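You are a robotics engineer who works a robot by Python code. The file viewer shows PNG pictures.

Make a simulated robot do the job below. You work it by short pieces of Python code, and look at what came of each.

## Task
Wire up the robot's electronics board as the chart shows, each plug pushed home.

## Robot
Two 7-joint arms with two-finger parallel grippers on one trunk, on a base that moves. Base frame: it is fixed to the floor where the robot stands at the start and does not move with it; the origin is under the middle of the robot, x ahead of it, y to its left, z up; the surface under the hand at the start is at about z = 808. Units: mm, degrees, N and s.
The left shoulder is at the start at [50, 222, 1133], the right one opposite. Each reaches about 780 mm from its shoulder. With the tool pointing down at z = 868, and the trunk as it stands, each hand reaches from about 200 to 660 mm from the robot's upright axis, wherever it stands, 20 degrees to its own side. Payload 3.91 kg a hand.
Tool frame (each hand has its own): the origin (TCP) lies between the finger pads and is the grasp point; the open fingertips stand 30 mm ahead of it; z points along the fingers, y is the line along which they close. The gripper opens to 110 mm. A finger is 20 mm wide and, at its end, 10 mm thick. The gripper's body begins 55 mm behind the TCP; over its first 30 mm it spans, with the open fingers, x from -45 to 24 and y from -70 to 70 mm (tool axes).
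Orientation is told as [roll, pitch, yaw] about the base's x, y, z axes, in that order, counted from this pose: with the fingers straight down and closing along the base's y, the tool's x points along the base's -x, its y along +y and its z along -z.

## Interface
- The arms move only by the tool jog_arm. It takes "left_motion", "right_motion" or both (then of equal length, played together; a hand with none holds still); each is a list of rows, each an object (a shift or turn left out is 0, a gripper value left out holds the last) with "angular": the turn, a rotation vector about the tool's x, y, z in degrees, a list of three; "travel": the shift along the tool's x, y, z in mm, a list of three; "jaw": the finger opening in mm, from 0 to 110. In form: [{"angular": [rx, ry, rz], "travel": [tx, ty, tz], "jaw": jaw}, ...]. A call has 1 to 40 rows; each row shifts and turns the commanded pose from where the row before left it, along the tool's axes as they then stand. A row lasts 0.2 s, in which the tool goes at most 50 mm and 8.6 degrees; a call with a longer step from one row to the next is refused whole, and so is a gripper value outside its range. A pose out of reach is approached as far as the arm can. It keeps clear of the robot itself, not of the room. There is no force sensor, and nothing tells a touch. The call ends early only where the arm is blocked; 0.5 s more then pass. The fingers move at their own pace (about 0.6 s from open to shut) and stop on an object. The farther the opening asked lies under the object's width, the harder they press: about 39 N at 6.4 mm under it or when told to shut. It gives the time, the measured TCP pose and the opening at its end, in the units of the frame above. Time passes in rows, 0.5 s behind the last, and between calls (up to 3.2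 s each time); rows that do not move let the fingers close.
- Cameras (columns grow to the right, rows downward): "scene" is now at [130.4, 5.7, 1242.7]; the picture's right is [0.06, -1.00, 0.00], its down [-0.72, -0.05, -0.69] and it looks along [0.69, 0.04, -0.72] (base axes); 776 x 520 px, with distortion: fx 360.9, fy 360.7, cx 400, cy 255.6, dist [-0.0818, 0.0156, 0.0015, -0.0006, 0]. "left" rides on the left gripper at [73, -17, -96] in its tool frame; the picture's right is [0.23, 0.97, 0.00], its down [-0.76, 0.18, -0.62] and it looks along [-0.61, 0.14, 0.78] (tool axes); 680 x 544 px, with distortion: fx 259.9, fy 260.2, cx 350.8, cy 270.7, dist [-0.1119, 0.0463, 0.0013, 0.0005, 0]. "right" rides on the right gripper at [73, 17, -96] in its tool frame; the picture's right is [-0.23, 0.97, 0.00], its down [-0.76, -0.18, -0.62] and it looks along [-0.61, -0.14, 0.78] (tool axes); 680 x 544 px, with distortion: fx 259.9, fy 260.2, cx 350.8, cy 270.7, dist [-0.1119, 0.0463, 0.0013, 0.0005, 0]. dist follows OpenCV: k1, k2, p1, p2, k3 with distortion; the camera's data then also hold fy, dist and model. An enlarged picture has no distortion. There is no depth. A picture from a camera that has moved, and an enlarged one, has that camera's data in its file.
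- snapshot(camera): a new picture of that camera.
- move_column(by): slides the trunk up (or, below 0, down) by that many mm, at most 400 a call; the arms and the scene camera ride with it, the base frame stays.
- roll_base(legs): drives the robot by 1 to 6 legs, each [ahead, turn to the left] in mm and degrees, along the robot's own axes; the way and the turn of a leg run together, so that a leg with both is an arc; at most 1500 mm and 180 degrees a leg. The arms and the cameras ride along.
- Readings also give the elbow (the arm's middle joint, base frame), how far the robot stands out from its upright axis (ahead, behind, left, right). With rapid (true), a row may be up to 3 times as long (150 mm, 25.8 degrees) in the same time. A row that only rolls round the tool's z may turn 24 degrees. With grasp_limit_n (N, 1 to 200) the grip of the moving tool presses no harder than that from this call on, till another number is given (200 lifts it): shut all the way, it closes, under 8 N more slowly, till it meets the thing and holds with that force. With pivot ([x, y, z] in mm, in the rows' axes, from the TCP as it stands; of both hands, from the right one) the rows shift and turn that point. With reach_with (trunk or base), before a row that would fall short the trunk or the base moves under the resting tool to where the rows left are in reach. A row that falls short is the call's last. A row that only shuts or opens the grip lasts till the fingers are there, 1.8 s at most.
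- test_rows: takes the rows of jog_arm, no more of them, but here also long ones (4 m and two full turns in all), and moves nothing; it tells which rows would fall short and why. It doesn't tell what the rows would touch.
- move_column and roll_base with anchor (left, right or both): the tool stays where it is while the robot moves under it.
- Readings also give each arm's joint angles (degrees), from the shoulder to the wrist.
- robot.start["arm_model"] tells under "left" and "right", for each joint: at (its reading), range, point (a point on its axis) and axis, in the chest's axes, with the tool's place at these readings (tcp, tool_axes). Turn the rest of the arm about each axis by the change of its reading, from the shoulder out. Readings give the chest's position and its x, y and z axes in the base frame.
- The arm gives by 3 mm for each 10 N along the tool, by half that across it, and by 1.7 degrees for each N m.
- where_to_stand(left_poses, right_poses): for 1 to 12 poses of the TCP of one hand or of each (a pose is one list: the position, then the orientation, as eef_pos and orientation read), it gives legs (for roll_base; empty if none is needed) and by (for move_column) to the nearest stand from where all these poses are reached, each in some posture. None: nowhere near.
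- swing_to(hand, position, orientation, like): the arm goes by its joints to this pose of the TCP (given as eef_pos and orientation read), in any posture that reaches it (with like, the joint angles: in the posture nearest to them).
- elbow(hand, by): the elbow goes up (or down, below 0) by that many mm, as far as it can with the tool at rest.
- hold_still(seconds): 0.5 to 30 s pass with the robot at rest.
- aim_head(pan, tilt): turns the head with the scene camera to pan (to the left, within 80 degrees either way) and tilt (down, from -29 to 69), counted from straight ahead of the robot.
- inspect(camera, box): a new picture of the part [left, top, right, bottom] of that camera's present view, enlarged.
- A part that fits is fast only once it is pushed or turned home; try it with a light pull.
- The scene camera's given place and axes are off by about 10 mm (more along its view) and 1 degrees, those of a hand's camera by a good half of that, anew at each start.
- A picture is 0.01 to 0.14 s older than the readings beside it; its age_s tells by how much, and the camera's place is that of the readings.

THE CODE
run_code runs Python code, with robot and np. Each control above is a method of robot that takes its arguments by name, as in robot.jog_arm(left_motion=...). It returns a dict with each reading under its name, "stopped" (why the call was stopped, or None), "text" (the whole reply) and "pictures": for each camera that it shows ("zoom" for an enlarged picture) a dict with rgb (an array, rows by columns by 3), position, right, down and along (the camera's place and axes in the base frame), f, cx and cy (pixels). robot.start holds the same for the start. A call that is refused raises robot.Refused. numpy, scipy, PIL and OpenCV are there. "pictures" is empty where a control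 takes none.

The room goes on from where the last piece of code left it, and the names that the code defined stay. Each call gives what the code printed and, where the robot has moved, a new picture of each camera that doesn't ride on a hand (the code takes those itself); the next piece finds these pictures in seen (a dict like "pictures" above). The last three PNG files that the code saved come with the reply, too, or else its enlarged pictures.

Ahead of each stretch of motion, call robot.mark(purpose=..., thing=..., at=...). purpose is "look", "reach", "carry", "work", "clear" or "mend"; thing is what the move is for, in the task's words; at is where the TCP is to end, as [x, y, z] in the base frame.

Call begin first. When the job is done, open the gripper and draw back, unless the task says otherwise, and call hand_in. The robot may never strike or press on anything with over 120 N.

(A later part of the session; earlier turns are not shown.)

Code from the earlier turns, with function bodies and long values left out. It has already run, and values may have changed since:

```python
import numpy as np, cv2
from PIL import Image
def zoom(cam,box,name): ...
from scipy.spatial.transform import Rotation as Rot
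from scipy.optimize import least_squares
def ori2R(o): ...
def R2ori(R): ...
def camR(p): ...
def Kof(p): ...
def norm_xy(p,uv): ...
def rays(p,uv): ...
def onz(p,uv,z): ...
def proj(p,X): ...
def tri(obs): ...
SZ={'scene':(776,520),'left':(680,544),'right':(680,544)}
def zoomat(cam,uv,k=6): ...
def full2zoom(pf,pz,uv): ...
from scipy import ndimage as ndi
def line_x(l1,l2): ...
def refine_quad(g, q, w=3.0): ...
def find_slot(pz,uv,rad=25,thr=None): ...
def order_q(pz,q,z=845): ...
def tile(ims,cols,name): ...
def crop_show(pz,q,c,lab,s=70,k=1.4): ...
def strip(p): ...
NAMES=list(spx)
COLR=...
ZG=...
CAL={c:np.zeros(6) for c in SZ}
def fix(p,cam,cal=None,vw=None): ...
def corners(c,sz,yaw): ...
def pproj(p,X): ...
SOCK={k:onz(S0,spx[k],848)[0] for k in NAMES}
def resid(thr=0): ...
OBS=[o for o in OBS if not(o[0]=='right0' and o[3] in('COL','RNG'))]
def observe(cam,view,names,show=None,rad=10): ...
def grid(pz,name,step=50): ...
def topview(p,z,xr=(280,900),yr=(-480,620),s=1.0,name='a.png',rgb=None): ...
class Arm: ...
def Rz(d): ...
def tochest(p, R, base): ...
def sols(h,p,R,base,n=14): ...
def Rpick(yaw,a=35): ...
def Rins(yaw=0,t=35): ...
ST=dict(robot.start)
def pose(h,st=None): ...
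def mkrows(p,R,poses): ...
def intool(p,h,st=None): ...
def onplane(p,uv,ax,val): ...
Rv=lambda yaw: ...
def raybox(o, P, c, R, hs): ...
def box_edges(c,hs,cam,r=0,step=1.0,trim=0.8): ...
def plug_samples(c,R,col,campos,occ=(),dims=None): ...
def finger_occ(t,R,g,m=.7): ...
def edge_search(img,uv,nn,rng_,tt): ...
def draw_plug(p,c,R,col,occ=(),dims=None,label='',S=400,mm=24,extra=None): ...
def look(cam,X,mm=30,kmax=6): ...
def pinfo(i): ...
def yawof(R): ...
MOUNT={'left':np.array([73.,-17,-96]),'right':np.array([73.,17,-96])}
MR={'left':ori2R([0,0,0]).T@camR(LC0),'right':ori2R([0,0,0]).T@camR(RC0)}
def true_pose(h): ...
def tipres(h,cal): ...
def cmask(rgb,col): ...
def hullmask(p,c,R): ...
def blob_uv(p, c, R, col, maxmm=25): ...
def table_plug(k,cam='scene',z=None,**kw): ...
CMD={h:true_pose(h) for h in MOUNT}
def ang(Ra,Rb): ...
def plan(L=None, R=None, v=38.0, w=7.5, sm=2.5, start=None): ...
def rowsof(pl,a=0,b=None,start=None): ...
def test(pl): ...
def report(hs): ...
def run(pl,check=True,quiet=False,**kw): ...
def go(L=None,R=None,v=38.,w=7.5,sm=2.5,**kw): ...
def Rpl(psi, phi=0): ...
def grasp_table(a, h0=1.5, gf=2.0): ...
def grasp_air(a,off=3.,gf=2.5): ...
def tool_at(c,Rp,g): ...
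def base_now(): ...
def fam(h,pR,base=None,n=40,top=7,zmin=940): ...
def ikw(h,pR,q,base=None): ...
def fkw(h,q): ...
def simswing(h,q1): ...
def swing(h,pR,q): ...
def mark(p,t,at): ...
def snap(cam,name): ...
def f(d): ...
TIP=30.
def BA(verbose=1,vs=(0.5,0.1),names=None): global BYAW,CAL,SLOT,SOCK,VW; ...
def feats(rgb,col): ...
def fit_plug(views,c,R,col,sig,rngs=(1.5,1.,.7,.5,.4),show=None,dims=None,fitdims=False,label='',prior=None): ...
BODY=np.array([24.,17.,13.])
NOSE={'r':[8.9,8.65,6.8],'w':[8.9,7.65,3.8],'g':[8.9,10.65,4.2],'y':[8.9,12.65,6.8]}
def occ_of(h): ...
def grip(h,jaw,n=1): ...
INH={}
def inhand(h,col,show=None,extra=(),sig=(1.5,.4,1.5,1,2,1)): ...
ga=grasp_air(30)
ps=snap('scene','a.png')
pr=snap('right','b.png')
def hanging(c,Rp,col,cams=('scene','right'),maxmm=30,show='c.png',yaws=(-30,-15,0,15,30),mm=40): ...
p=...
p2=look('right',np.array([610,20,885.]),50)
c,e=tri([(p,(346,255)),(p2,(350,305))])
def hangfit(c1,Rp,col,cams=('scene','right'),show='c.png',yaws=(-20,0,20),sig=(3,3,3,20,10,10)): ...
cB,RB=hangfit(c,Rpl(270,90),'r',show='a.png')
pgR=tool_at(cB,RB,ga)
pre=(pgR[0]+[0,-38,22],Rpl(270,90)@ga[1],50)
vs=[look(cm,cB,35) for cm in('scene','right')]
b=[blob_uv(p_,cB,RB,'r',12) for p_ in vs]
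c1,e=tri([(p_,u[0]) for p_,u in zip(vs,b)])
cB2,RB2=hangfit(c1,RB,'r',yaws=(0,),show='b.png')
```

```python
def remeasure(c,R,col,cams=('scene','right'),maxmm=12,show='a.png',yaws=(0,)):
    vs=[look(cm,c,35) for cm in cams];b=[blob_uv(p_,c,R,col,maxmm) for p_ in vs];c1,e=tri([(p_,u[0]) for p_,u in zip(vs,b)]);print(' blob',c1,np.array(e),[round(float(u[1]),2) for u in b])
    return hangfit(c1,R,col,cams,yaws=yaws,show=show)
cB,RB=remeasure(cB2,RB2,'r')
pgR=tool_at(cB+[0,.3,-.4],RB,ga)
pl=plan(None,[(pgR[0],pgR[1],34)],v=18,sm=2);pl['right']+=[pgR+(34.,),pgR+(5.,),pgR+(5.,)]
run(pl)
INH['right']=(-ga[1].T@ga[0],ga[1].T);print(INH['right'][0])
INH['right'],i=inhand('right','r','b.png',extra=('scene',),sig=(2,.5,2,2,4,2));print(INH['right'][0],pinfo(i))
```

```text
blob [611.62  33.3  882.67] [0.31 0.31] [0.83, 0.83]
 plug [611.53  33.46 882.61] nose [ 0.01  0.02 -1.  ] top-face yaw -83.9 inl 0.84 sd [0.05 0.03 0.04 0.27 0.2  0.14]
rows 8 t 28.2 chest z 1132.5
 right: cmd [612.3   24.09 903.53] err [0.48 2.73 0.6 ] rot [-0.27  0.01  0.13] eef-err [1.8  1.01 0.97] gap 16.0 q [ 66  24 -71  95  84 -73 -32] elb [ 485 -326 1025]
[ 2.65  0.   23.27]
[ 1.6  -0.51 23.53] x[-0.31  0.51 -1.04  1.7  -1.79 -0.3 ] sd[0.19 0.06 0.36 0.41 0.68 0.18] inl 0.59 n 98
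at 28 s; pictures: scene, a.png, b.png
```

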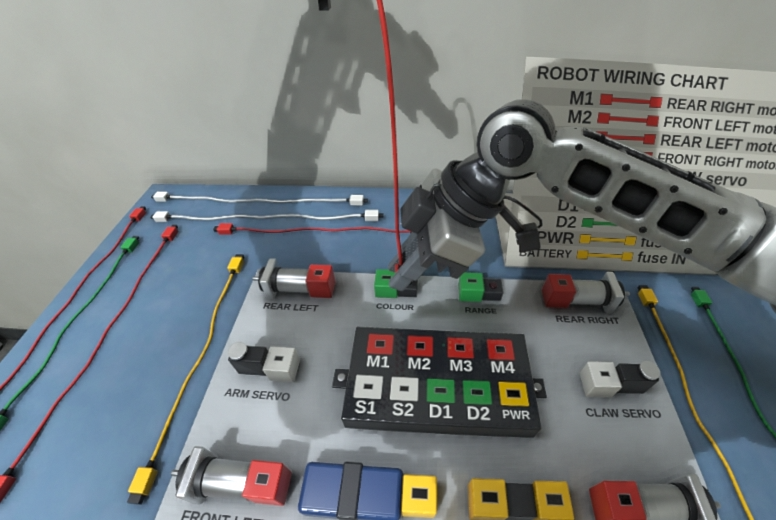

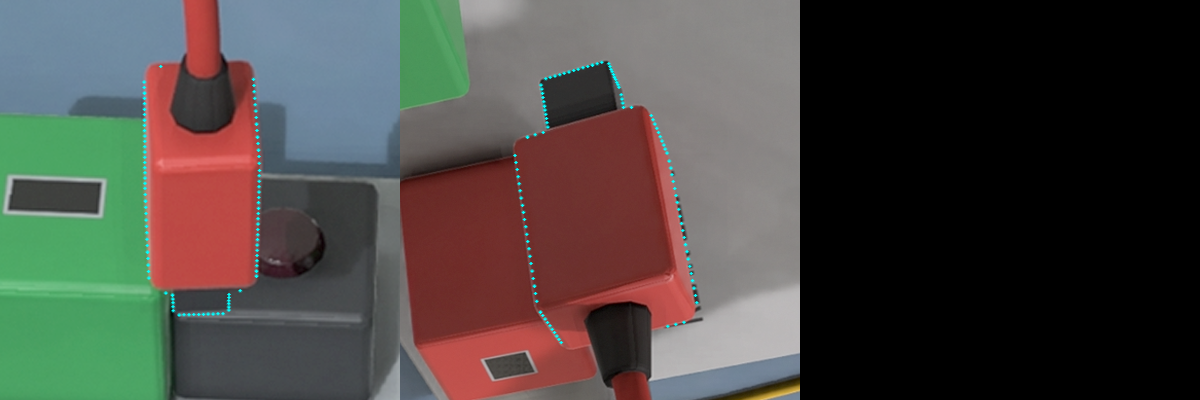

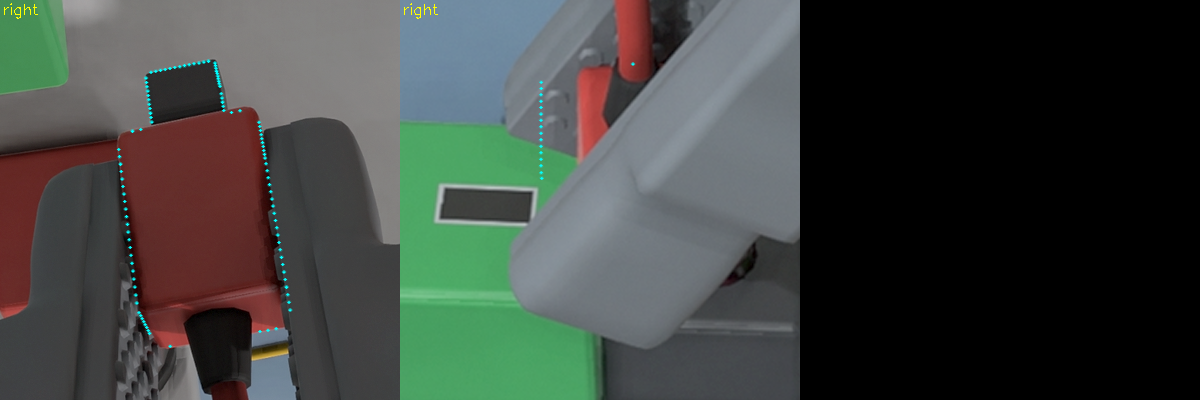

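```python
CUR={};DONE=[];NV=[10]
def refine(cams=('left','right','scene'),show=None,keep=True,verbose=True):
    for cam in cams:
        NV[0]+=1;v=cam+str(NV[0]);n0=len(OBS)
        pf=fix(robot.snapshot(camera=cam)['pictures'][cam],cam);oc=occ_of('left')+occ_of('right')
        nm=[k for k in NAMES if k not in DONE and not any(raybox(pf['position'],SOCK[k][None],*o)[0] for o in oc) and (pf['position'][2]-SOCK[k][2])/np.linalg.norm(pf['position']-SOCK[k])>.2]
        observe(cam,v,nm,show,rad=22);ob=OBS[n0:];x=np.zeros(6)
        def ee(x):return [pproj(fix(o[2],cam,None,x),corners(SOCK[o[3]],SLOT[COLR[o[3]]],BYAW))-o[4] for o in ob]
        def res(x):return np.concatenate([np.r_[e.mean(0)/.6,(e-e.mean(0)).ravel()/.7] for e in ee(x)]+[x/[.8,.8,.8,.2,.2,.2]])
        for it in range(3):
            if not ob:x=np.zeros(6);break
            s=least_squares(res,x,loss='soft_l1');x=s.x;bad=[np.abs(e).max()>3.5 for e in ee(x)]
            if not any(bad) or len(ob)<2:break
            w=int(np.argmax([np.abs(e).max() for e in ee(x)]));ob=[o for j,o in enumerate(ob) if j!=w and (it<1 or not bad[j])]
        del OBS[n0:]
        if keep and len(ob)>=3:OBS.extend(ob);VW[v]=x
        CUR[cam]=(ST['time'],x)
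        if verbose:print(' ',cam,[o[3] for o in ob],x,'max px %.1f'%max([0]+[np.abs(e).max() for e in ee(x)]),'sd',np.sqrt(np.diag(np.linalg.inv(s.jac.T@s.jac)))[:3] if ob else None)
def cur(cam):
    c=CUR.get(cam);return c[1] if c and c[0]==ST['time'] else None
def look(cam,X,mm=30,kmax=6):
    pf=robot.snapshot(camera=cam)['pictures'][cam];px=fix(pf,cam,None,cur(cam));d=(X-px['position'])@px['along'];uv=proj(px,X)[0]
    k=np.clip(SZ[cam][1]/(2*mm*pf['f']/d),1.2,kmax);return fix(zoomat(cam,uv,k),cam,None,cur(cam))
def true_pose(h):
    p=robot.snapshot(camera=h)['pictures'][h];R=camR(p);t=p['position'];x=cur(h)
    if x is not None:
        c=t+R@CAL[h][:3]+x[:3];R=Rot.from_rotvec(np.radians(x[3:])).as_matrix()@R;t=c-R@CAL[h][:3]
    R=R@MR[h].T;return t-R@MOUNT[h],R
refine();report(['right']);BA(2,vs=(.7,.15));refine(keep=False);report(['right'])
t,R=true_pose('right');INH['right']=(R.T@(cB-t),R.T@RB);print(INH['right'][0])
INH['right'],i=inhand('right','r','b.png',extra=('scene',),sig=(1,1,1,1,2,1));print(INH['right'][0],pinfo(i))
```

```text
left ['PWR', 'FOUT', 'FR', 'CLAW'] [ 0.45  1.45  0.45 -0.03 -0.07  0.03] max px 1.0 sd [0.75 0.71 0.77]
  right ['M1', 'M2', 'S1', 'S2', 'D1', 'FL', 'COL'] [-0.15 -1.6  -0.57 -0.    0.08  0.01] max px 3.5 sd [0.13 0.11 0.11]
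  scene ['M1', 'M2', 'M3', 'M4', 'S1', 'S2', 'D1', 'D2', 'PWR', 'FL', 'BAT', 'FIN', 'FOUT', 'FR', 'RL', 'COL', 'RNG', 'RR', 'ARM', 'CLAW'] [ 0.03  0.18 -0.   -0.    0.01 -0.01] max px 1.5 sd [0.24 0.27 0.16]
 right: cmd [612.3   24.09 903.53] err [0.26 1.13 0.03] rot [-0.27  0.09  0.14] eef-err [1.8  1.01 0.97] gap 16.0 q [ 66  24 -71  95  84 -73 -32] elb [ 485 -326 1025]
rms 0.45 yaw -0.11 {'scene': array([-5.39,  1.2 , 21.44, -0.43, -0.52,  0.39]), 'left': array([ 1.59, -1.25,  9.15, -0.04,  0.01,  0.36]), 'right': array([-6.43, -3.28, -2.64,  0.19, -0.09,  0.04])} M1 [540.11  53.89 838.85] RR [ 641.02 -185.43  846.9 ]
left0 [ 0.17  0.76  0.66  0.05 -0.05 -0.01]
left1 [-0.11 -1.   -0.26 -0.05  0.04  0.02]
left11 [ 0.33  1.05  0.34 -0.03 -0.04  0.03]
right0 [ 0.27 -0.09 -0.26 -0.01  0.15 -0.01]
right1 [-0.62 -0.28 -0.35 -0.02 -0.02  0.02]
right12 [-0.43 -1.34 -0.29 -0.01  0.06  0.01]
right2 [ 0.22  0.51  0.37  0.01 -0.08  0.01]
scene0 [ 0.15 -0.14 -0.06  0.01 -0.01  0.01]
scene1 [-0.09  0.04  0.02  0.01  0.01 -0.  ]
scene13 [-0.04  0.14  0.    0.    0.01 -0.  ]
  left ['PWR', 'FOUT', 'FR', 'CLAW'] [ 0.32  0.97  0.35 -0.02 -0.04  0.02] max px 0.9 sd [0.7  0.66 0.72]
  right ['M1', 'M2', 'S1', 'S2', 'D1', 'FL', 'COL', 'ARM'] [-0.44 -1.34 -0.32  0.    0.06  0.01] max px 3.3 sd [0.12 0.09 0.1 ]
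  scene ['M1', 'M2', 'M3', 'M4', 'S1', 'S2', 'D1', 'D2', 'PWR', 'FL', 'BAT', 'FIN', 'FOUT', 'FR', 'RL', 'COL', 'RNG', 'RR', 'ARM', 'CLAW'] [-0.05  0.13 -0.01  0.    0.01 -0.01] max px 1.4 sd [0.24 0.26 0.16]
 right: cmd [612.3   24.09 903.53] err [-0.02  1.39  0.28] rot [-0.27  0.07  0.14] eef-err [1.8  1.01 0.97] gap 16.0 q [ 66  24 -71  95  84 -73 -32] elb [ 485 -326 1025]
[ 3.93  0.1  22.32]
[ 3.19  0.02 21.24] x[-1.31  0.08 -0.11  0.94  0.89  0.45] sd[0.1  0.05 0.1  0.44 0.4  0.16] inl 0.58 n 106
at 28 s; pictures: b.png
```

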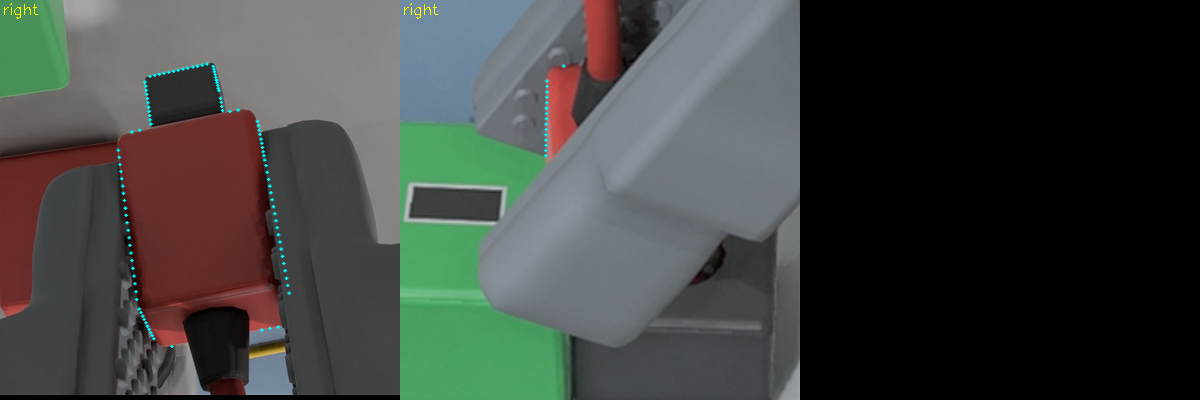

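```python
def gfgap(h):
    c,R=INH[h];k=R.T@(np.array([10,0,TIP])-c);return round(BODY[0]/2-k[0],2),round(k[2],2)
print(gfgap('left'),gfgap('right'))
def held_at(h,c,Rp):
    ci,Ri=INH[h];R=Rp@Ri.T;return np.array(c,float)-R@ci,R
def seat(k,up=0.,psi=180):  # plug centre and frame when home (+up)
    return SOCK[k]+[0,0,BODY[0]/2+up],Rpl(psi+BYAW,90)
def camview(h,pR,X):
    t,R=pR[:2];cp=t+R@(MOUNT[h]+MR[h]@CAL[h][:3]);c=(X-cp)@(R@MR[h]);uv=c[:2]/c[2]*260+[351,271]
    oc=finger_occ(t,R,17,2)+[(t+R@[0,0,30],R,np.array([14,10,22.]))];d=X-cp
    return 'uv',uv.round(),'blocked',any(raybox(cp,X[None],*o)[0] for o in oc),'elev %.0f az %.0f dist %.0f'%(np.degrees(np.arcsin(-d[2]/np.linalg.norm(d))),np.degrees(np.arctan2(d[1],d[0])),np.linalg.norm(d))
for psi in (100,115,130):
    for c in ([545,30,900],[560,20,920]):print(psi,c,camview('left',held_at('left',c,Rpl(psi,90)),SOCK['RR']+[0,0,6]))
```

```text
(np.float64(1.83), np.float64(10.85)) (np.float64(1.04), np.float64(1.74))
100 [545, 30, 900] ('uv', array([372., 255.]), 'blocked', True, 'elev 12 az -69 dist 379')
100 [560, 20, 920] ('uv', array([367., 238.]), 'blocked', True, 'elev 16 az -71 dist 370')
115 [545, 30, 900] ('uv', array([330., 248.]), 'blocked', True, 'elev 12 az -64 dist 380')
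115 [560, 20, 920] ('uv', array([327., 230.]), 'blocked', True, 'elev 16 az -65 dist 370')
130 [545, 30, 900] ('uv', array([287., 238.]), 'blocked', True, 'elev 12 az -59 dist 375')
130 [560, 20, 920] ('uv', array([285., 219.]), 'blocked', False, 'elev 16 az -60 dist 364')
at 28 s; pictures: none, as the robot has not moved
```

```python
Lw=[held_at('left',[590,60,1070],Rpl(105,90)),held_at('left',[548,35,925],Rpl(140,90)),held_at('left',[545,35,915],Rpl(140,90))]
Rw=[held_at('right',[620,-60,895],Rpl(235,90)),held_at('right',*seat('RR',38)),held_at('right',*seat('RR',15))]
mark('carry','red plug to the rear right motor',Rw[-1][0]);go(Lw,Rw,v=[35,35,14],sm=3)
refine();snap('right','a.png');snap('left','b.png')
def gauge(h,k,other=None,show='c.png',sig=(1,.4,1,.7,1.5,.7),scene=False,psi=180):
    col=COLR[k];t,R=true_pose(h);ci,Ri=INH[h];c,Rp=t+R@ci,R@Ri
    own=[(t+R@[0,s*(8.5-.6+8),-13],R,np.array([10.3,8,43.3])) for s in(-1,1)];oc=occ_of('left')+occ_of('right')
    sk=(SOCK[k]-[0,0,15],np.eye(3),np.array([15,15,15.3]))
    vs=[(look(h,c+Rp@[8,0,0],22),own+[sk])]+[(look(cm,c+Rp@[8,0,0],22),oc+[sk]) for cm in ([other] if other else [])+(['scene'] if scene else [])]
    c2,R2,i=fit_plug(vs,c,Rp,col,sig);sq=corners(SOCK[k],SLOT[col],BYAW)
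    if show:tile([draw_plug(p,c2,R2,col,o,None,k,S=440,mm=24,extra=sq) for p,o in vs],len(vs),show)
    tip=c2+R2@[BODY[0]/2+NOSE[col][0],0,0];e=Rot.from_matrix(R2@seat(k,0,psi)[1].T).as_rotvec(degrees=True)
    print(f' {k}: tip-socket {tip-SOCK[k]} tilt {e} gap under body {c2[2]-BODY[0]/2-SOCK[k][2]:.2f} | moved in hand {i["x"]} sd {i["sd"]} inl {i["inl"]}')
    return c2,R2,(R.T@(c2-t),R.T@R2)
c2,R2,ih=gauge('right','RR','left')
```

```text
rows 18 t 32.2 chest z 1134.2
 left: cmd [526.67  51.27 933.34] err [ 2.16 -0.21 -1.16] rot [-0.1   0.    0.23] eef-err [-0.07  1.13 -0.14] gap 15.8 q [ 57  47 -75 143  35 -72  52] elb [ 417  424 1020]
 right: cmd [ 633.56 -185.77  894.04] err [0.87 0.69 0.62] rot [0.04 0.01 0.03] eef-err [-0.26 -0.13  0.66] gap 16.0 q [ 56  50 -66 121  45 -85  63] elb [ 403 -438 1024]
  left ['M1', 'M2', 'M3', 'M4', 'S2', 'D1', 'D2', 'PWR', 'RL', 'COL', 'RNG', 'RR'] [-1.31  0.98  1.29 -0.   -0.06 -0.01] max px 1.9 sd [0.08 0.09 0.1 ]
  right ['RNG', 'RR'] [ 0.47 -0.01  0.   -0.06  0.    0.17] max px 2.6 sd [0.38 0.44 0.4 ]
  scene ['M2', 'M3', 'M4', 'S1', 'S2', 'D1', 'D2', 'PWR', 'FL', 'BAT', 'FIN', 'FOUT', 'FR', 'COL', 'RNG', 'ARM', 'CLAW'] [-0.04  0.07  0.03  0.01  0.01 -0.01] max px 1.3 sd [0.27 0.32 0.16]
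 RR: tip-socket [0.81 0.97 7.14] tilt [-0.26 -0.15  0.3 ] gap under body 16.04 | moved in hand [-0.41 -0.06  0.6  -0.1   0.16  0.24] sd [0.06 0.09 0.14 0.46 0.45 0.28] inl 0.82
at 32 s; pictures: scene, a.png, b.png, c.png
```

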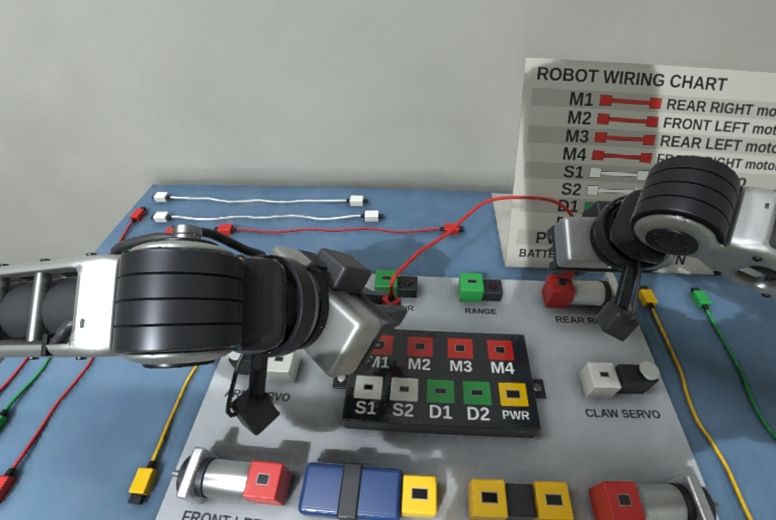

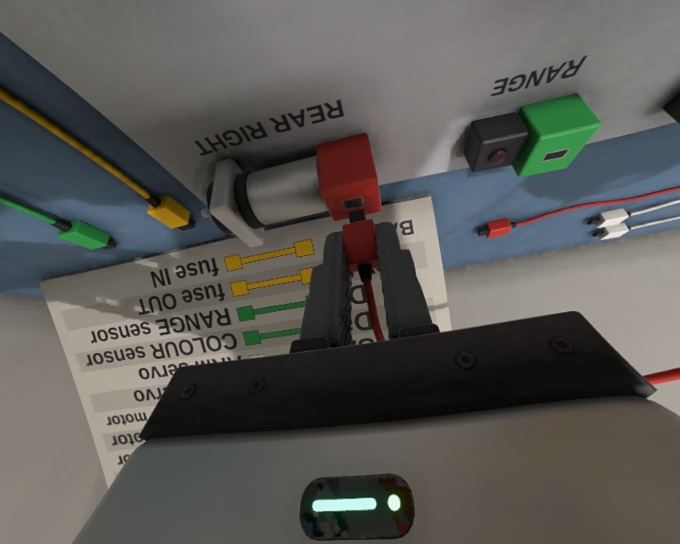

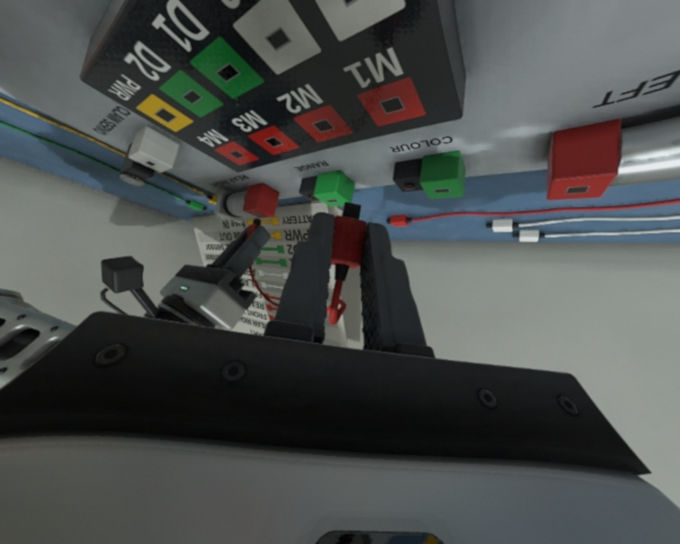

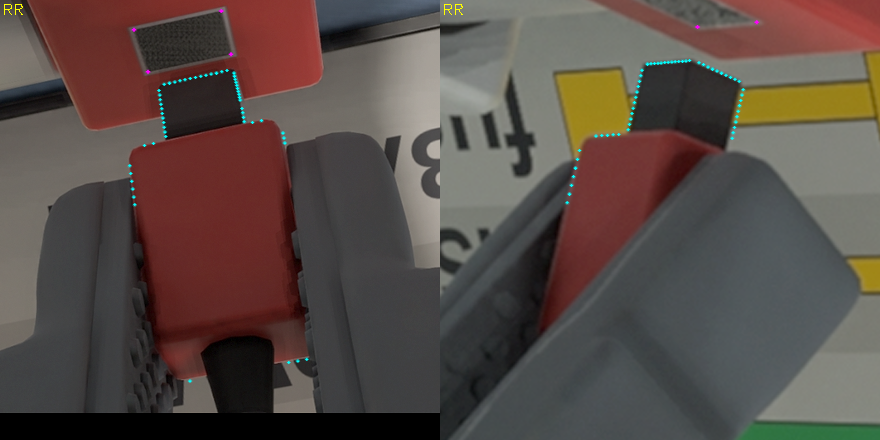

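```python
def correct(h,k,c2,R2,tipz,psi=180,rot=True):
    # command that brings the measured plug to the socket's axis with its tip tipz above the top
    col=COLR[k];cs,Rs=seat(k,NOSE[col][0]+tipz,psi);dR=Rs@R2.T if rot else np.eye(3);t,R=CMD[h]
    L=BODY[0]/2+NOSE[col][0];tip=c2+R2[:,0]*L;tips=cs+Rs[:,0]*L
    return tips+dR@(t-tip),dR@R
INH['right']=ih;print(gfgap('right'))
w=correct('right','RR',c2,R2,2.0);mark('work','red plug into the rear right motor',w[0]-[0,0,11])
go(None,[w],v=6,sm=1);refine(('left','right'));c2,R2,ih=gauge('right','RR','left')
```

```text
(np.float64(0.64), np.float64(1.17))
rows 2 t 33.1 chest z 1134.2
 right: cmd [ 632.84 -186.87  888.92] err [ 1.23  0.93 -0.27] rot [ 0.26 -0.09 -0.13] eef-err [ 1.06 -0.23 -1.12] gap 16.0 q [ 55  50 -66 121  44 -84  64] elb [ 398 -441 1026]
  left ['M1', 'M2', 'M3', 'M4', 'S2', 'D1', 'D2', 'PWR', 'RL', 'COL', 'RNG'] [-1.22  0.99  1.33  0.01 -0.05 -0.01] max px 1.8 sd [0.08 0.09 0.11]
  right ['RNG'] [ 0.26  0.62 -0.28  0.02  0.02  0.08] max px 2.5 sd [0.65 0.64 0.6 ]
 RR: tip-socket [-1.12  1.04  1.54] tilt [ 0.14  1.24 -0.48] gap under body 10.43 | moved in hand [-0.75 -0.16  0.81  0.23 -1.32  0.16] sd [0.07 0.08 0.13 0.51 0.44 0.25] inl 0.77
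at 33 s; pictures: scene, c.png
```

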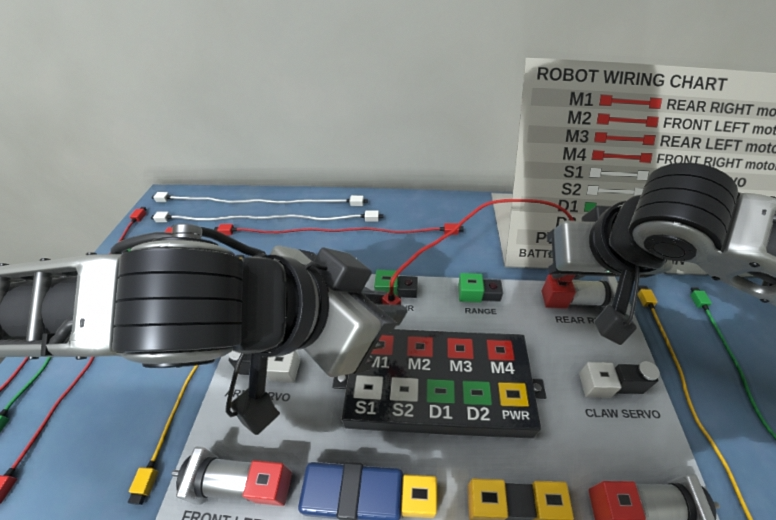

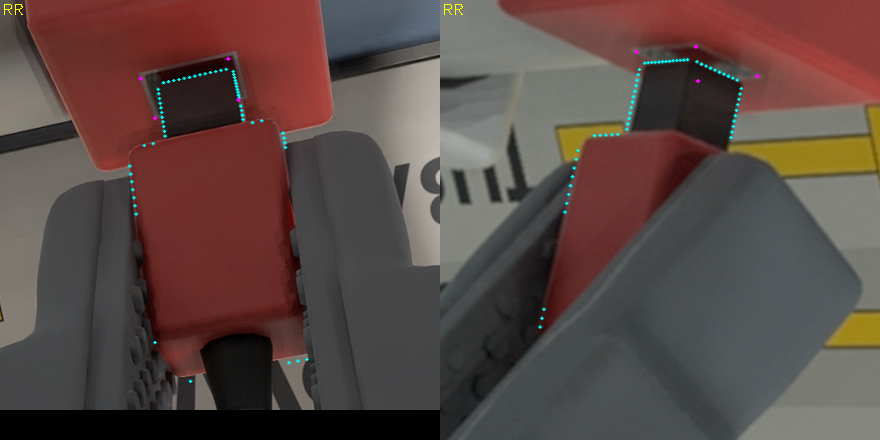

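```python
HUB=[k for k in NAMES if ZG[k]==0]
BLK={'r':np.array([34.,34,43]),'y':np.array([30.,30,35]),'g':np.array([30.,30,33]),'w':np.array([30.,30,35]),'pad':np.array([30.,30,0])};BR=2.0
def rect_samples(c,sz,step,trim):
    P=[];T=[];N=[]
    for ax in(0,1):
        for s in(-1,1):
            for u in np.linspace(-sz[ax]/2+trim,sz[ax]/2-trim,max(2,int((sz[ax]-2*trim)/step)+1)):
                p=np.zeros(3);p[ax]=u;p[1-ax]=s*sz[1-ax]/2;P.append(p);T.append(np.eye(3)[ax]);N.append(s*np.eye(3)[1-ax])
    Q=Rz(BYAW);return np.array(P)@Q.T+c,np.array(T)@Q.T,np.array(N)@Q.T
def lm_samples(k,cp):
    col=COLR[k];out=[]
    if k not in DONE:out.append(rect_samples(SOCK[k],SLOT[col],.7,.8)+('slot',))
    if k in HUB:out.append(rect_samples(SOCK[k],BLK['pad'],1.5,3)+('pad',))
    else:
        d=BLK[col];Q=Rz(BYAW);c=SOCK[k]-[0,0,d[2]/2];e=box_edges(np.zeros(3),d/2,Q.T@(cp-c),BR,1.5,1.5);e=[x for x in e if x[0][2]>-d[2]/2+5]
        out.append((np.array([x[0] for x in e])@Q.T+c,np.array([x[1] for x in e])@Q.T,np.array([x[2] for x in e])@Q.T,'blk'))
    return out
def signed_search(g,uv,nn,rng_,tt,sign):
    o=np.arange(-rng_-1,rng_+1.01,.5);acc=0
    for w in(-1.5,0,1.5):
        xy=uv[:,None,:]+o[None,:,None]*nn[:,None,:]+w*tt[:,None,:];acc=acc+ndi.map_coordinates(g,[xy[...,1],xy[...,0]],order=1,mode='nearest')/3
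    d=np.clip(sign*(acc[:,2:]-acc[:,:-2]),0,None);oo=o[1:-1];pk=np.zeros_like(d,bool);pk[:,1:-1]=(d[:,1:-1]>=d[:,:-2])&(d[:,1:-1]>=d[:,2:])
    j=np.clip((np.sqrt(d)*pk*np.exp(-.5*(oo/(rng_*.9))**2)).argmax(1),1,len(oo)-2);i=np.arange(len(uv));a,b,c=d[i,j-1],d[i,j],d[i,j+1]
    return oo[j]+.5*np.clip(.5*(a-c)/(a-2*b+c-1e-9),-1,1),b*pk[i,j]
def colfeat(rgb,col):
    g=ndi.gaussian_filter(rgb.astype(float),(1,1,0))+12;s=g.sum(2)
    if col=='w':return np.sqrt(s/3)*20
    return 330*{'r':g[...,0]-(g[...,1]+g[...,2])/2,'g':g[...,1]-(g[...,0]+g[...,2])/2,'y':(g[...,0]+g[...,1])/2-g[...,2]}[col]/s*.7
HELD={}
def scene_occ():
    oc=occ_of('left')+occ_of('right')
    for h in HELD:
        t,R=true_pose(h);c,Rp=t+R@INH[h][0],R@INH[h][1];oc+=[(c,Rp,BODY/2+1.2),(c+Rp[:,0]*16.5,Rp,np.array(NOSE[HELD[h]])/2+.5)]
    for k in DONE:oc.append((SOCK[k]+[0,0,17],np.eye(3),np.array([7.5,9.5,17])))
    return oc
def lm_views(cam,target=None,nmax=6):
    pf=robot.snapshot(camera=cam)['pictures'][cam];px=fix(pf,cam,None,cur(cam));oc=scene_occ();W,H=SZ[cam];cand=[]
    for k in NAMES:
        v=SOCK[k]-px['position'];d=v@px['along']
        if d<40 or d/np.linalg.norm(v)<.55:continue
        uv=proj(px,SOCK[k])[0]
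        if not(20<uv[0]<W-20 and 20<uv[1]<H-20):continue
        S=[]
        for P,T,N,kind in lm_samples(k,px['position']):
            ok=np.ones(len(P),bool)
            for o in oc:ok&=~raybox(px['position'],P,*o)
            if cam!='scene':
                t,R=true_pose(cam);ok&=~raybox(px['position'],P,t+R@[0,0,-95],R,np.array([26,60,25.])) if False else True
            if ok.sum()>5:S.append((P[ok],T[ok],N[ok],kind))
        if S:cand.append((np.linalg.norm(v)-(1000 if k==target else 0)+(100 if COLR[k]=='w' and k not in HUB else 0),k,uv,d,S))
    out=[]
    for _,k,uv,d,S in sorted(cand,key=lambda c:c[0])[:nmax]:
        pz=zoomat(cam,uv,np.clip(H/(64*pf['f']/d),1.5,6));out.append((k,pz,S,np.sqrt(ndi.gaussian_filter(pz['rgb'].astype(float).mean(2),.8)+8)*20,colfeat(pz['rgb'],COLR[k])))
    return out
def lm_match(cam,V,x,rg):
    M=[]
    for k,pz,S,lum,cf in V:
        p=fix(pz,cam,None,x);sc=p['f']/((SOCK[k]-p['position'])@p['along']);H,W=lum.shape
        for P,T,N,kind in S:
            uv=pproj(p,P);tt=pproj(p,P+.1*T)-uv;tt/=np.linalg.norm(tt,axis=1,keepdims=True);nn=np.c_[tt[:,1],-tt[:,0]];nn*=np.sign(((pproj(p,P+.1*N)-uv)*nn).sum(1))[:,None]
            off,st=signed_search(lum if kind=='slot' else cf,uv,nn,max(2,rg*sc),tt,1 if kind=='slot' else -1)
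            ok=(st>3)&(uv[:,0]>4)&(uv[:,0]<W-4)&(uv[:,1]>4)&(uv[:,1]<H-4)
            if ok.any():M.append((k,kind,pz,P[ok],(uv+off[:,None]*nn)[ok],nn[ok],N[ok],sc))
    return M
def locate(cam,target=None,show=None,nmax=6,verbose=True):
    V=lm_views(cam,target,nmax if cam!='scene' else 12);x=cur(cam) if cur(cam) is not None else np.zeros(6);sg=np.array([.9,.9,.9,.2,.2,.2])
    if not V:CUR[cam]=(ST['time'],x);print('  no landmarks',cam);return
    for rg in(2.5,1.5,.8,.5,.35):
        M=lm_match(cam,V,x,rg)
        def res(x):return np.concatenate([((pproj(fix(pz,cam,None,x),P)-m)*nn).sum(1)/max(.7,.08*sc) for k,kind,pz,P,m,nn,N,sc in M])
        w0=np.concatenate([np.full(len(m[3]),(2. if m[0]==target else 1)*(1 if m[1]!='blk' else .4)/6) for m in M])
        for it in range(5):
            r0=res(x);J=np.array([(res(x+1e-3*e)-r0)/1e-3 for e in np.eye(6)]).T;w=w0/(1+(r0/max(1.,rg*(4 if it<2 else 2)))**2)
            Hs=(J.T*w)@J+np.diag(1/sg**2);x=x-np.linalg.solve(Hs,(J.T*w)@r0+x/sg**2)
    CUR[cam]=(ST['time'],x);r0=res(x)
    if verbose:print(' ',cam,[v[0] for v in V],x,'inl %.2f'%(np.abs(r0)<1.2).mean(),'sd',np.sqrt(np.diag(np.linalg.inv(Hs)))[:3])
    if show:
        ims=[]
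        for k,pz,S,_,_ in V:
            p=fix(pz,cam,None,x);im=(255*(pz['rgb']/255.)**.75).astype(np.uint8)
            for P,_,_,_ in S:
                for u in pproj(p,P):cv2.circle(im,(int(u[0]*4),int(u[1]*4)),5,(0,255,255),-1,cv2.LINE_AA,2)
            ims.append(cv2.resize(im,(476,381),interpolation=cv2.INTER_AREA))
        tile(ims,3,show)
    return V
# sizes of blocks and pads, from cameras whose pose is known from the slots
HELD={'left':'r','right':'r'}
Vs={cam:lm_views(cam,None,20) for cam in('scene','left')}
for rep in range(3):
    acc={}
    for cam in Vs:
        V=[(k,pz,[s for s in lm_samples(k,fix(pz,cam,None,cur(cam))['position']) if s[3]!='slot'],a,b) for k,pz,S,a,b in Vs[cam]]
        for k,kind,pz,P,m,nn,N,sc in lm_match(cam,V,cur(cam),[3,1.5,.8][rep]):
            p=fix(pz,cam,None,cur(cam));uv=pproj(p,P);side=np.sign(P-SOCK[k])*(np.abs(P-SOCK[k])>BLK['pad' if kind=='pad' else COLR[k]]/2-2.5);side[:,2]=0
            A=np.array([((pproj(p,P+side*e*.005)-uv)*nn).sum(1)/.01/sc for e in np.eye(3)[:2]]).T;acc.setdefault('pad' if kind=='pad' else COLR[k],[]).append(np.c_[A,((m-uv)*nn).sum(1)/sc])
    for c in acc:
        A=np.vstack(acc[c]);s=least_squares(lambda d:A[:,:2]@d-A[:,2],[0,0],loss='cauchy',f_scale=.25);BLK[c][:2]+=s.x
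        if rep==2:print(c,BLK[c],(np.abs(s.fun)<.2).mean().round(2))
```

```text
y [31.78 32.29 35.  ] 0.64
r [31.73 31.49 43.  ] 0.7
pad [26.41 30.44  0.  ] 0.52
g [31.35 31.54 33.  ] 0.55
w [31.78 31.88 35.  ] 0.7
at 33 s; pictures: 713_zoom.png, 714_zoom.png, 715_zoom.png
```

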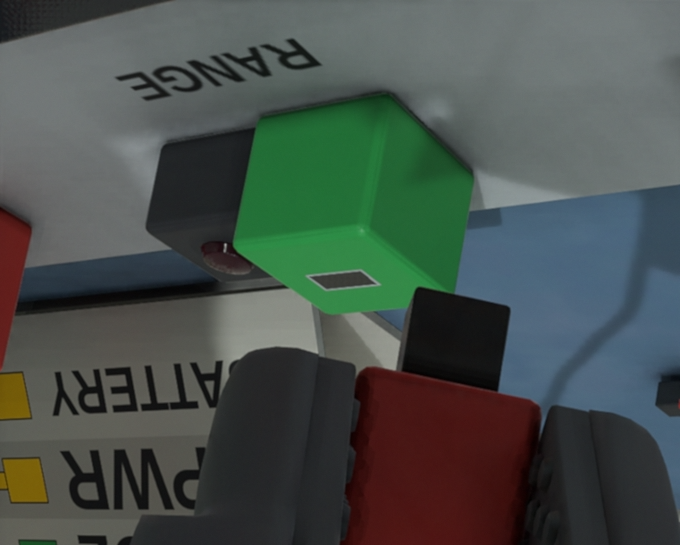

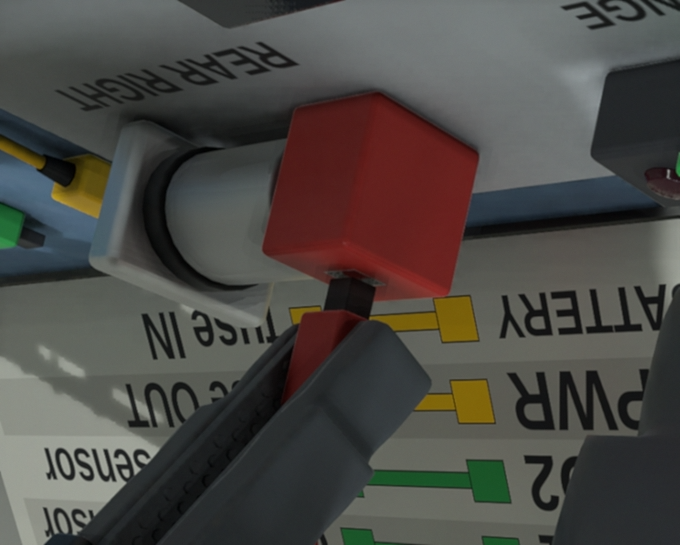

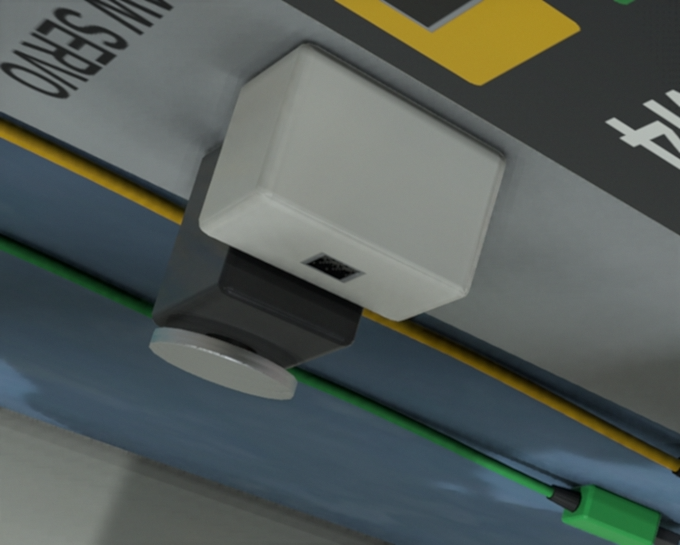

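```python
for c in 'rygw':BLK[c][:2]=31.8
BLK['pad'][:2]=[26.2,30.2]
CUR.pop('right');locate('right','RR','a.png');locate('left','RR','b.png')
c2,R2,ih=gauge('right','RR','left');report(['right']);print(ih[0],INH['right'][0])
```

```text
right ['RR', 'RNG'] [-0.78  0.57  0.73 -0.2  -0.01 -0.01] inl 0.56 sd [0.32 0.3  0.34]
  left ['RR', 'S2', 'M1', 'D1', 'M2', 'D2'] [-1.27  1.08  1.85  0.08 -0.04 -0.  ] inl 0.50 sd [0.09 0.07 0.11]
 RR: tip-socket [-0.46  0.33  1.37] tilt [ 0.16  1.36 -0.13] gap under body 10.26 | moved in hand [ 0.53  0.05 -0.91 -0.21 -1.47 -0.07] sd [0.06 0.09 0.16 0.48 0.53 0.3 ] inl 0.78
 right: cmd [ 632.84 -186.87  888.92] err [0.45 1.31 0.51] rot [ 0.07 -0.1  -0.14] eef-err [ 1.06 -0.23 -1.12] gap 16.0 q [ 55  50 -66 121  44 -84  64] elb [ 398 -441 1026]
[ 2.97  0.02 21.5 ] [ 3.52  0.1  20.6 ]
at 33 s; pictures: a.png, b.png, c.png
```

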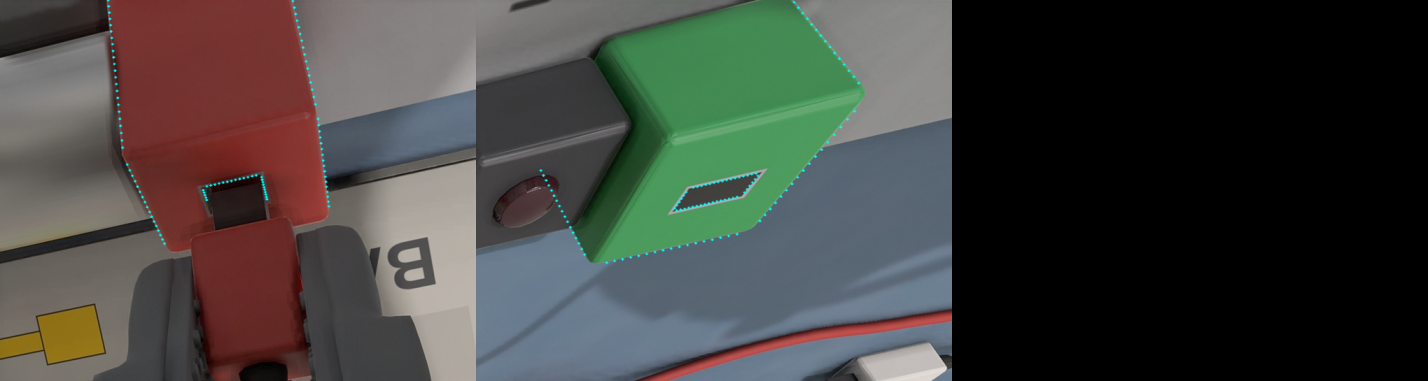

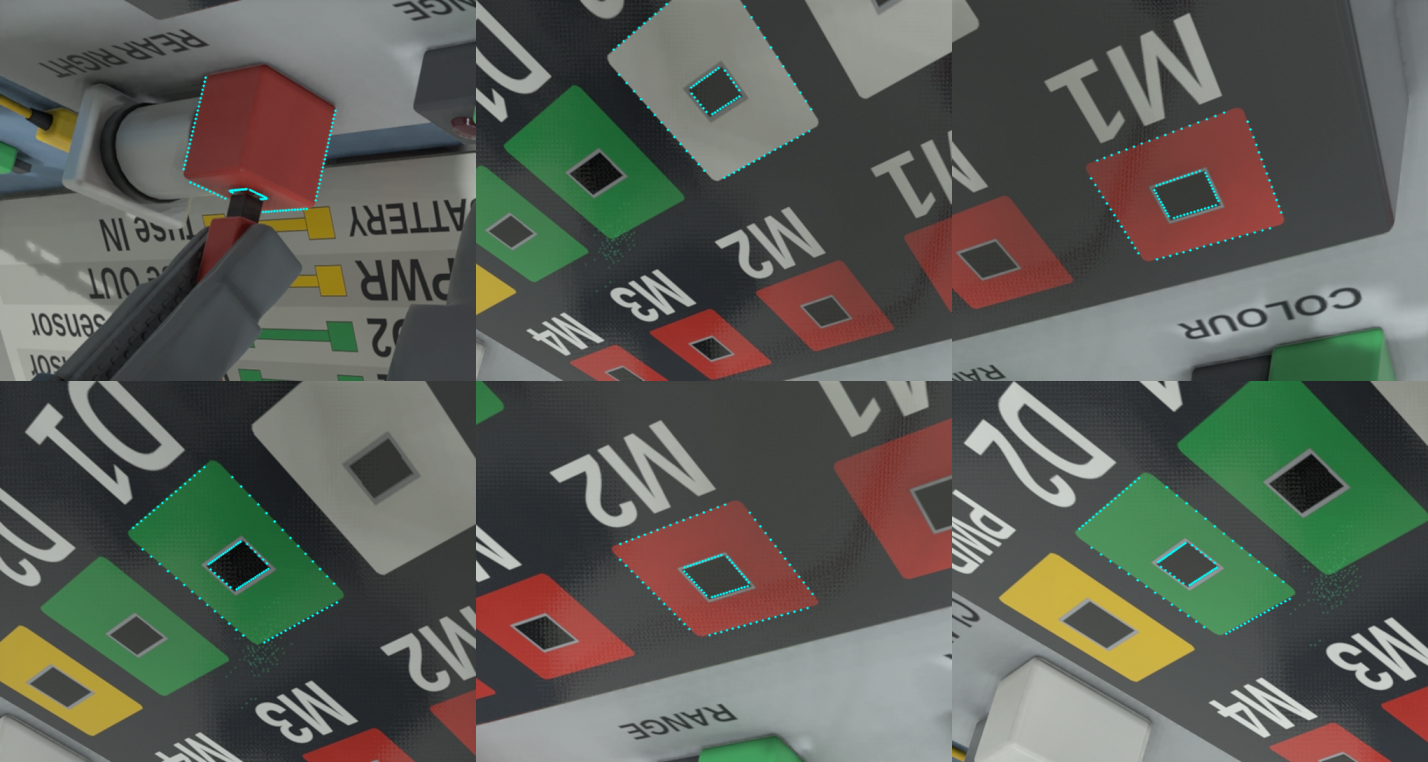

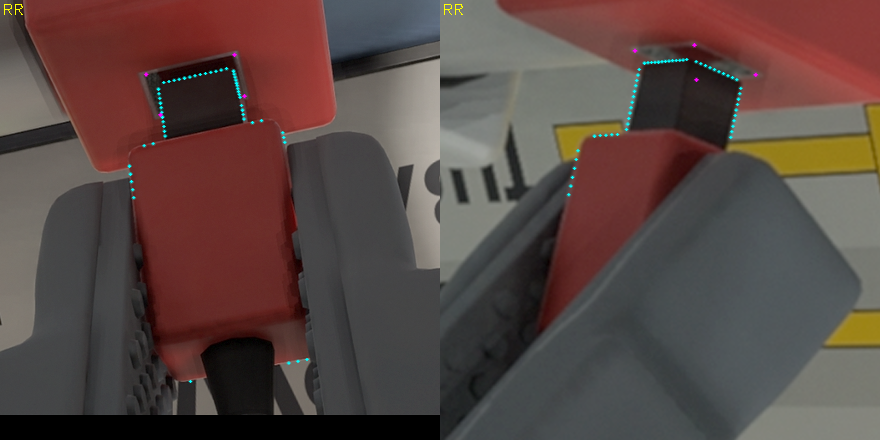

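```python
t,R=CMD['right'];t=t+[.35,-.35,0]
pl={'right':[(t+[0,0,-z],R,5.) for z in(1,3,5.5,8,10.3)]}
run(pl);locate('right','RR');locate('left','RR');c2,R2,ih=gauge('right','RR','left');print(ih[0]);report(['right'])
```

```text
rows 5 t 34.4 chest z 1133.6
 right: cmd [ 633.19 -187.22  878.62] err [1.16 1.5  5.48] rot [ 0.09 -0.4  -0.09] eef-err [ 0.61 -0.88  3.58] gap 16.0 q [ 54  50 -66 120  43 -83  64] elb [ 400 -439 1019]
  right ['RR', 'RNG'] [-0.69  0.05 -0.39 -0.13  0.08 -0.14] inl 0.56 sd [0.31 0.27 0.33]
  left ['RR', 'S2', 'M1', 'D1', 'M2', 'D2'] [-1.25  0.98  1.9   0.09 -0.02 -0.  ] inl 0.50 sd [0.09 0.07 0.11]
 RR: tip-socket [ 0.69 -0.36 -4.58] tilt [-0.41 -0.68 -0.03] gap under body 4.32 | moved in hand [ 0.63 -0.02 -0.97 -0.4   0.35  0.39] sd [0.13 0.1  0.24 0.62 1.06 0.43] inl 0.84
[ 2.96  0.09 21.62]
 right: cmd [ 633.19 -187.22  878.62] err [0.37 1.16 4.94] rot [-0.04 -0.32 -0.23] eef-err [ 0.61 -0.88  3.58] gap 16.0 q [ 54  50 -66 120  43 -83  64] elb [ 400 -439 1019]
at 34 s; pictures: scene, c.png
```

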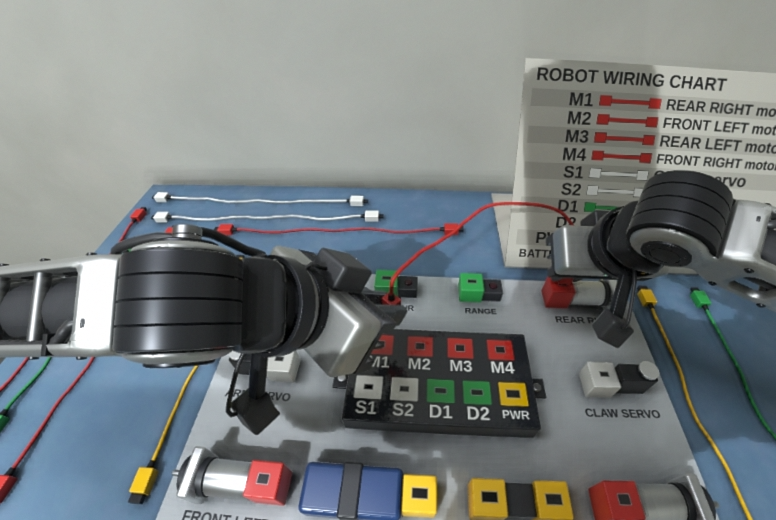

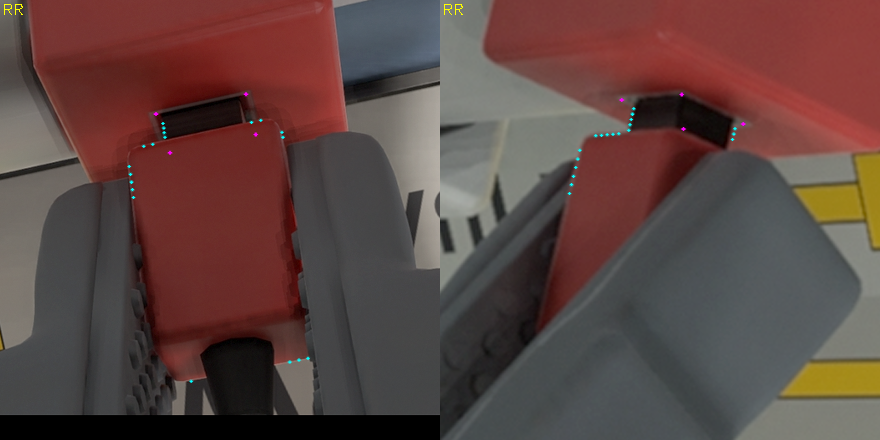

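```python
t,R=CMD['right']
run({'right':[(t+[.1*z,0,-z],R,5.) for z in(2,4,6,7.5)]});locate('right','RR');locate('left','RR');c2,R2,ih=gauge('right','RR','left');print(ih[0]);report(['right'])
```

```text
rows 4 t 35.4 chest z 1133.6
 right: cmd [ 633.94 -187.22  871.12] err [-0.24  0.61  7.69] rot [ 0.14 -0.57 -0.06] eef-err [-0.94 -0.78  6.38] gap 16.0 q [ 54  50 -66 120  42 -82  64] elb [ 400 -438 1018]
  right ['RR', 'RNG'] [-0.19  0.78 -0.23 -0.06  0.01 -0.11] inl 0.57 sd [0.34 0.31 0.39]
  left ['RR', 'S2', 'M1', 'D1', 'M2', 'D2'] [ 0.27  1.1   0.44 -0.05 -0.08  0.02] inl 0.54 sd [0.11 0.09 0.17]
 RR: tip-socket [ 0.8  -0.29 -9.64] tilt [ 0.11 -1.06 -0.29] gap under body -0.74 | moved in hand [ 0.73  0.09 -0.95 -0.08  0.49 -0.02] sd [0.13 0.11 0.24 0.66 1.4  0.53] inl 1.0
[ 3.04 -0.02 21.69]
 right: cmd [ 633.94 -187.22  871.12] err [-0.47  1.11  7.44] rot [ 0.08 -0.55 -0.17] eef-err [-0.94 -0.78  6.38] gap 16.0 q [ 54  50 -66 120  42 -82  64] elb [ 400 -438 1018]
at 35 s; pictures: scene, c.png
```

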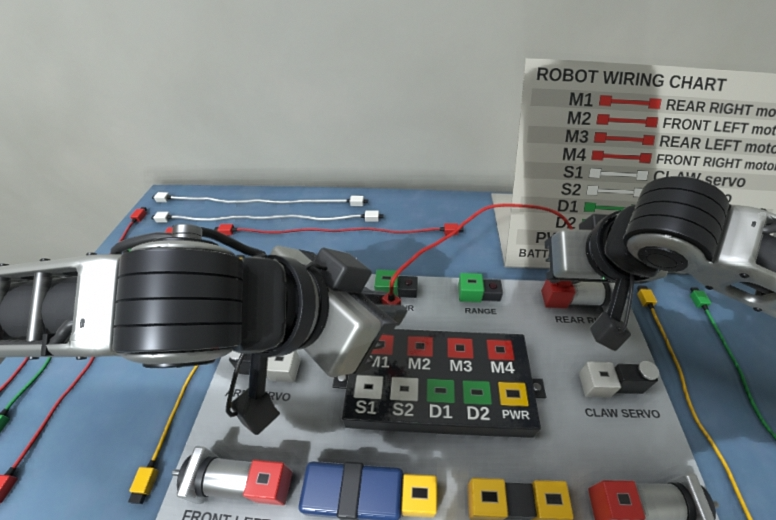

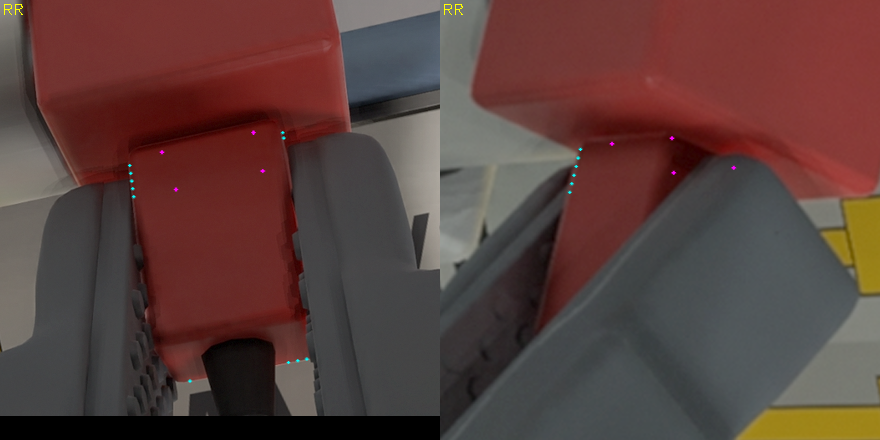

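```python
t,R=CMD['right']
run({'right':[(t+[-.08*z,0,z],R,5.) for z in(4,7,8.8)]});locate('right','RR');locate('left','RR');c2,R2,ih=gauge('right','RR','left');print(ih[0]);report(['right'])
```

```text
rows 3 t 36.1 chest z 1133.1
 right: cmd [ 633.24 -187.22  879.92] err [ 1.73  0.88 -1.08] rot [ 0.12 -0.06 -0.06] eef-err [ 0.06 -0.78 -2.32] gap 16.0 q [ 54  50 -66 120  43 -83  64] elb [ 397 -442 1019]
  right ['RR', 'RNG'] [-1.07  0.55 -0.12 -0.08  0.07 -0.11] inl 0.54 sd [0.34 0.31 0.39]
  left ['RR', 'S2', 'M1', 'D1', 'M2', 'D2'] [-0.91  1.16  1.06 -0.   -0.12  0.02] inl 0.50 sd [0.11 0.09 0.17]
 RR: tip-socket [ 0.76 -0.27 -9.72] tilt [ 0.07 -0.43 -0.28] gap under body -0.82 | moved in hand [ 0.76  0.09 -1.   -0.09  0.43 -0.01] sd [0.13 0.11 0.24 0.66 1.39 0.53] inl 1.0
[ 3.   -0.02 21.74]
 right: cmd [ 633.24 -187.22  879.92] err [ 0.58  1.15 -1.33] rot [ 0.04  0.01 -0.17] eef-err [ 0.06 -0.78 -2.32] gap 16.0 q [ 54  50 -66 120  43 -83  64] elb [ 397 -442 1019]
at 36 s; pictures: scene, c.png
```

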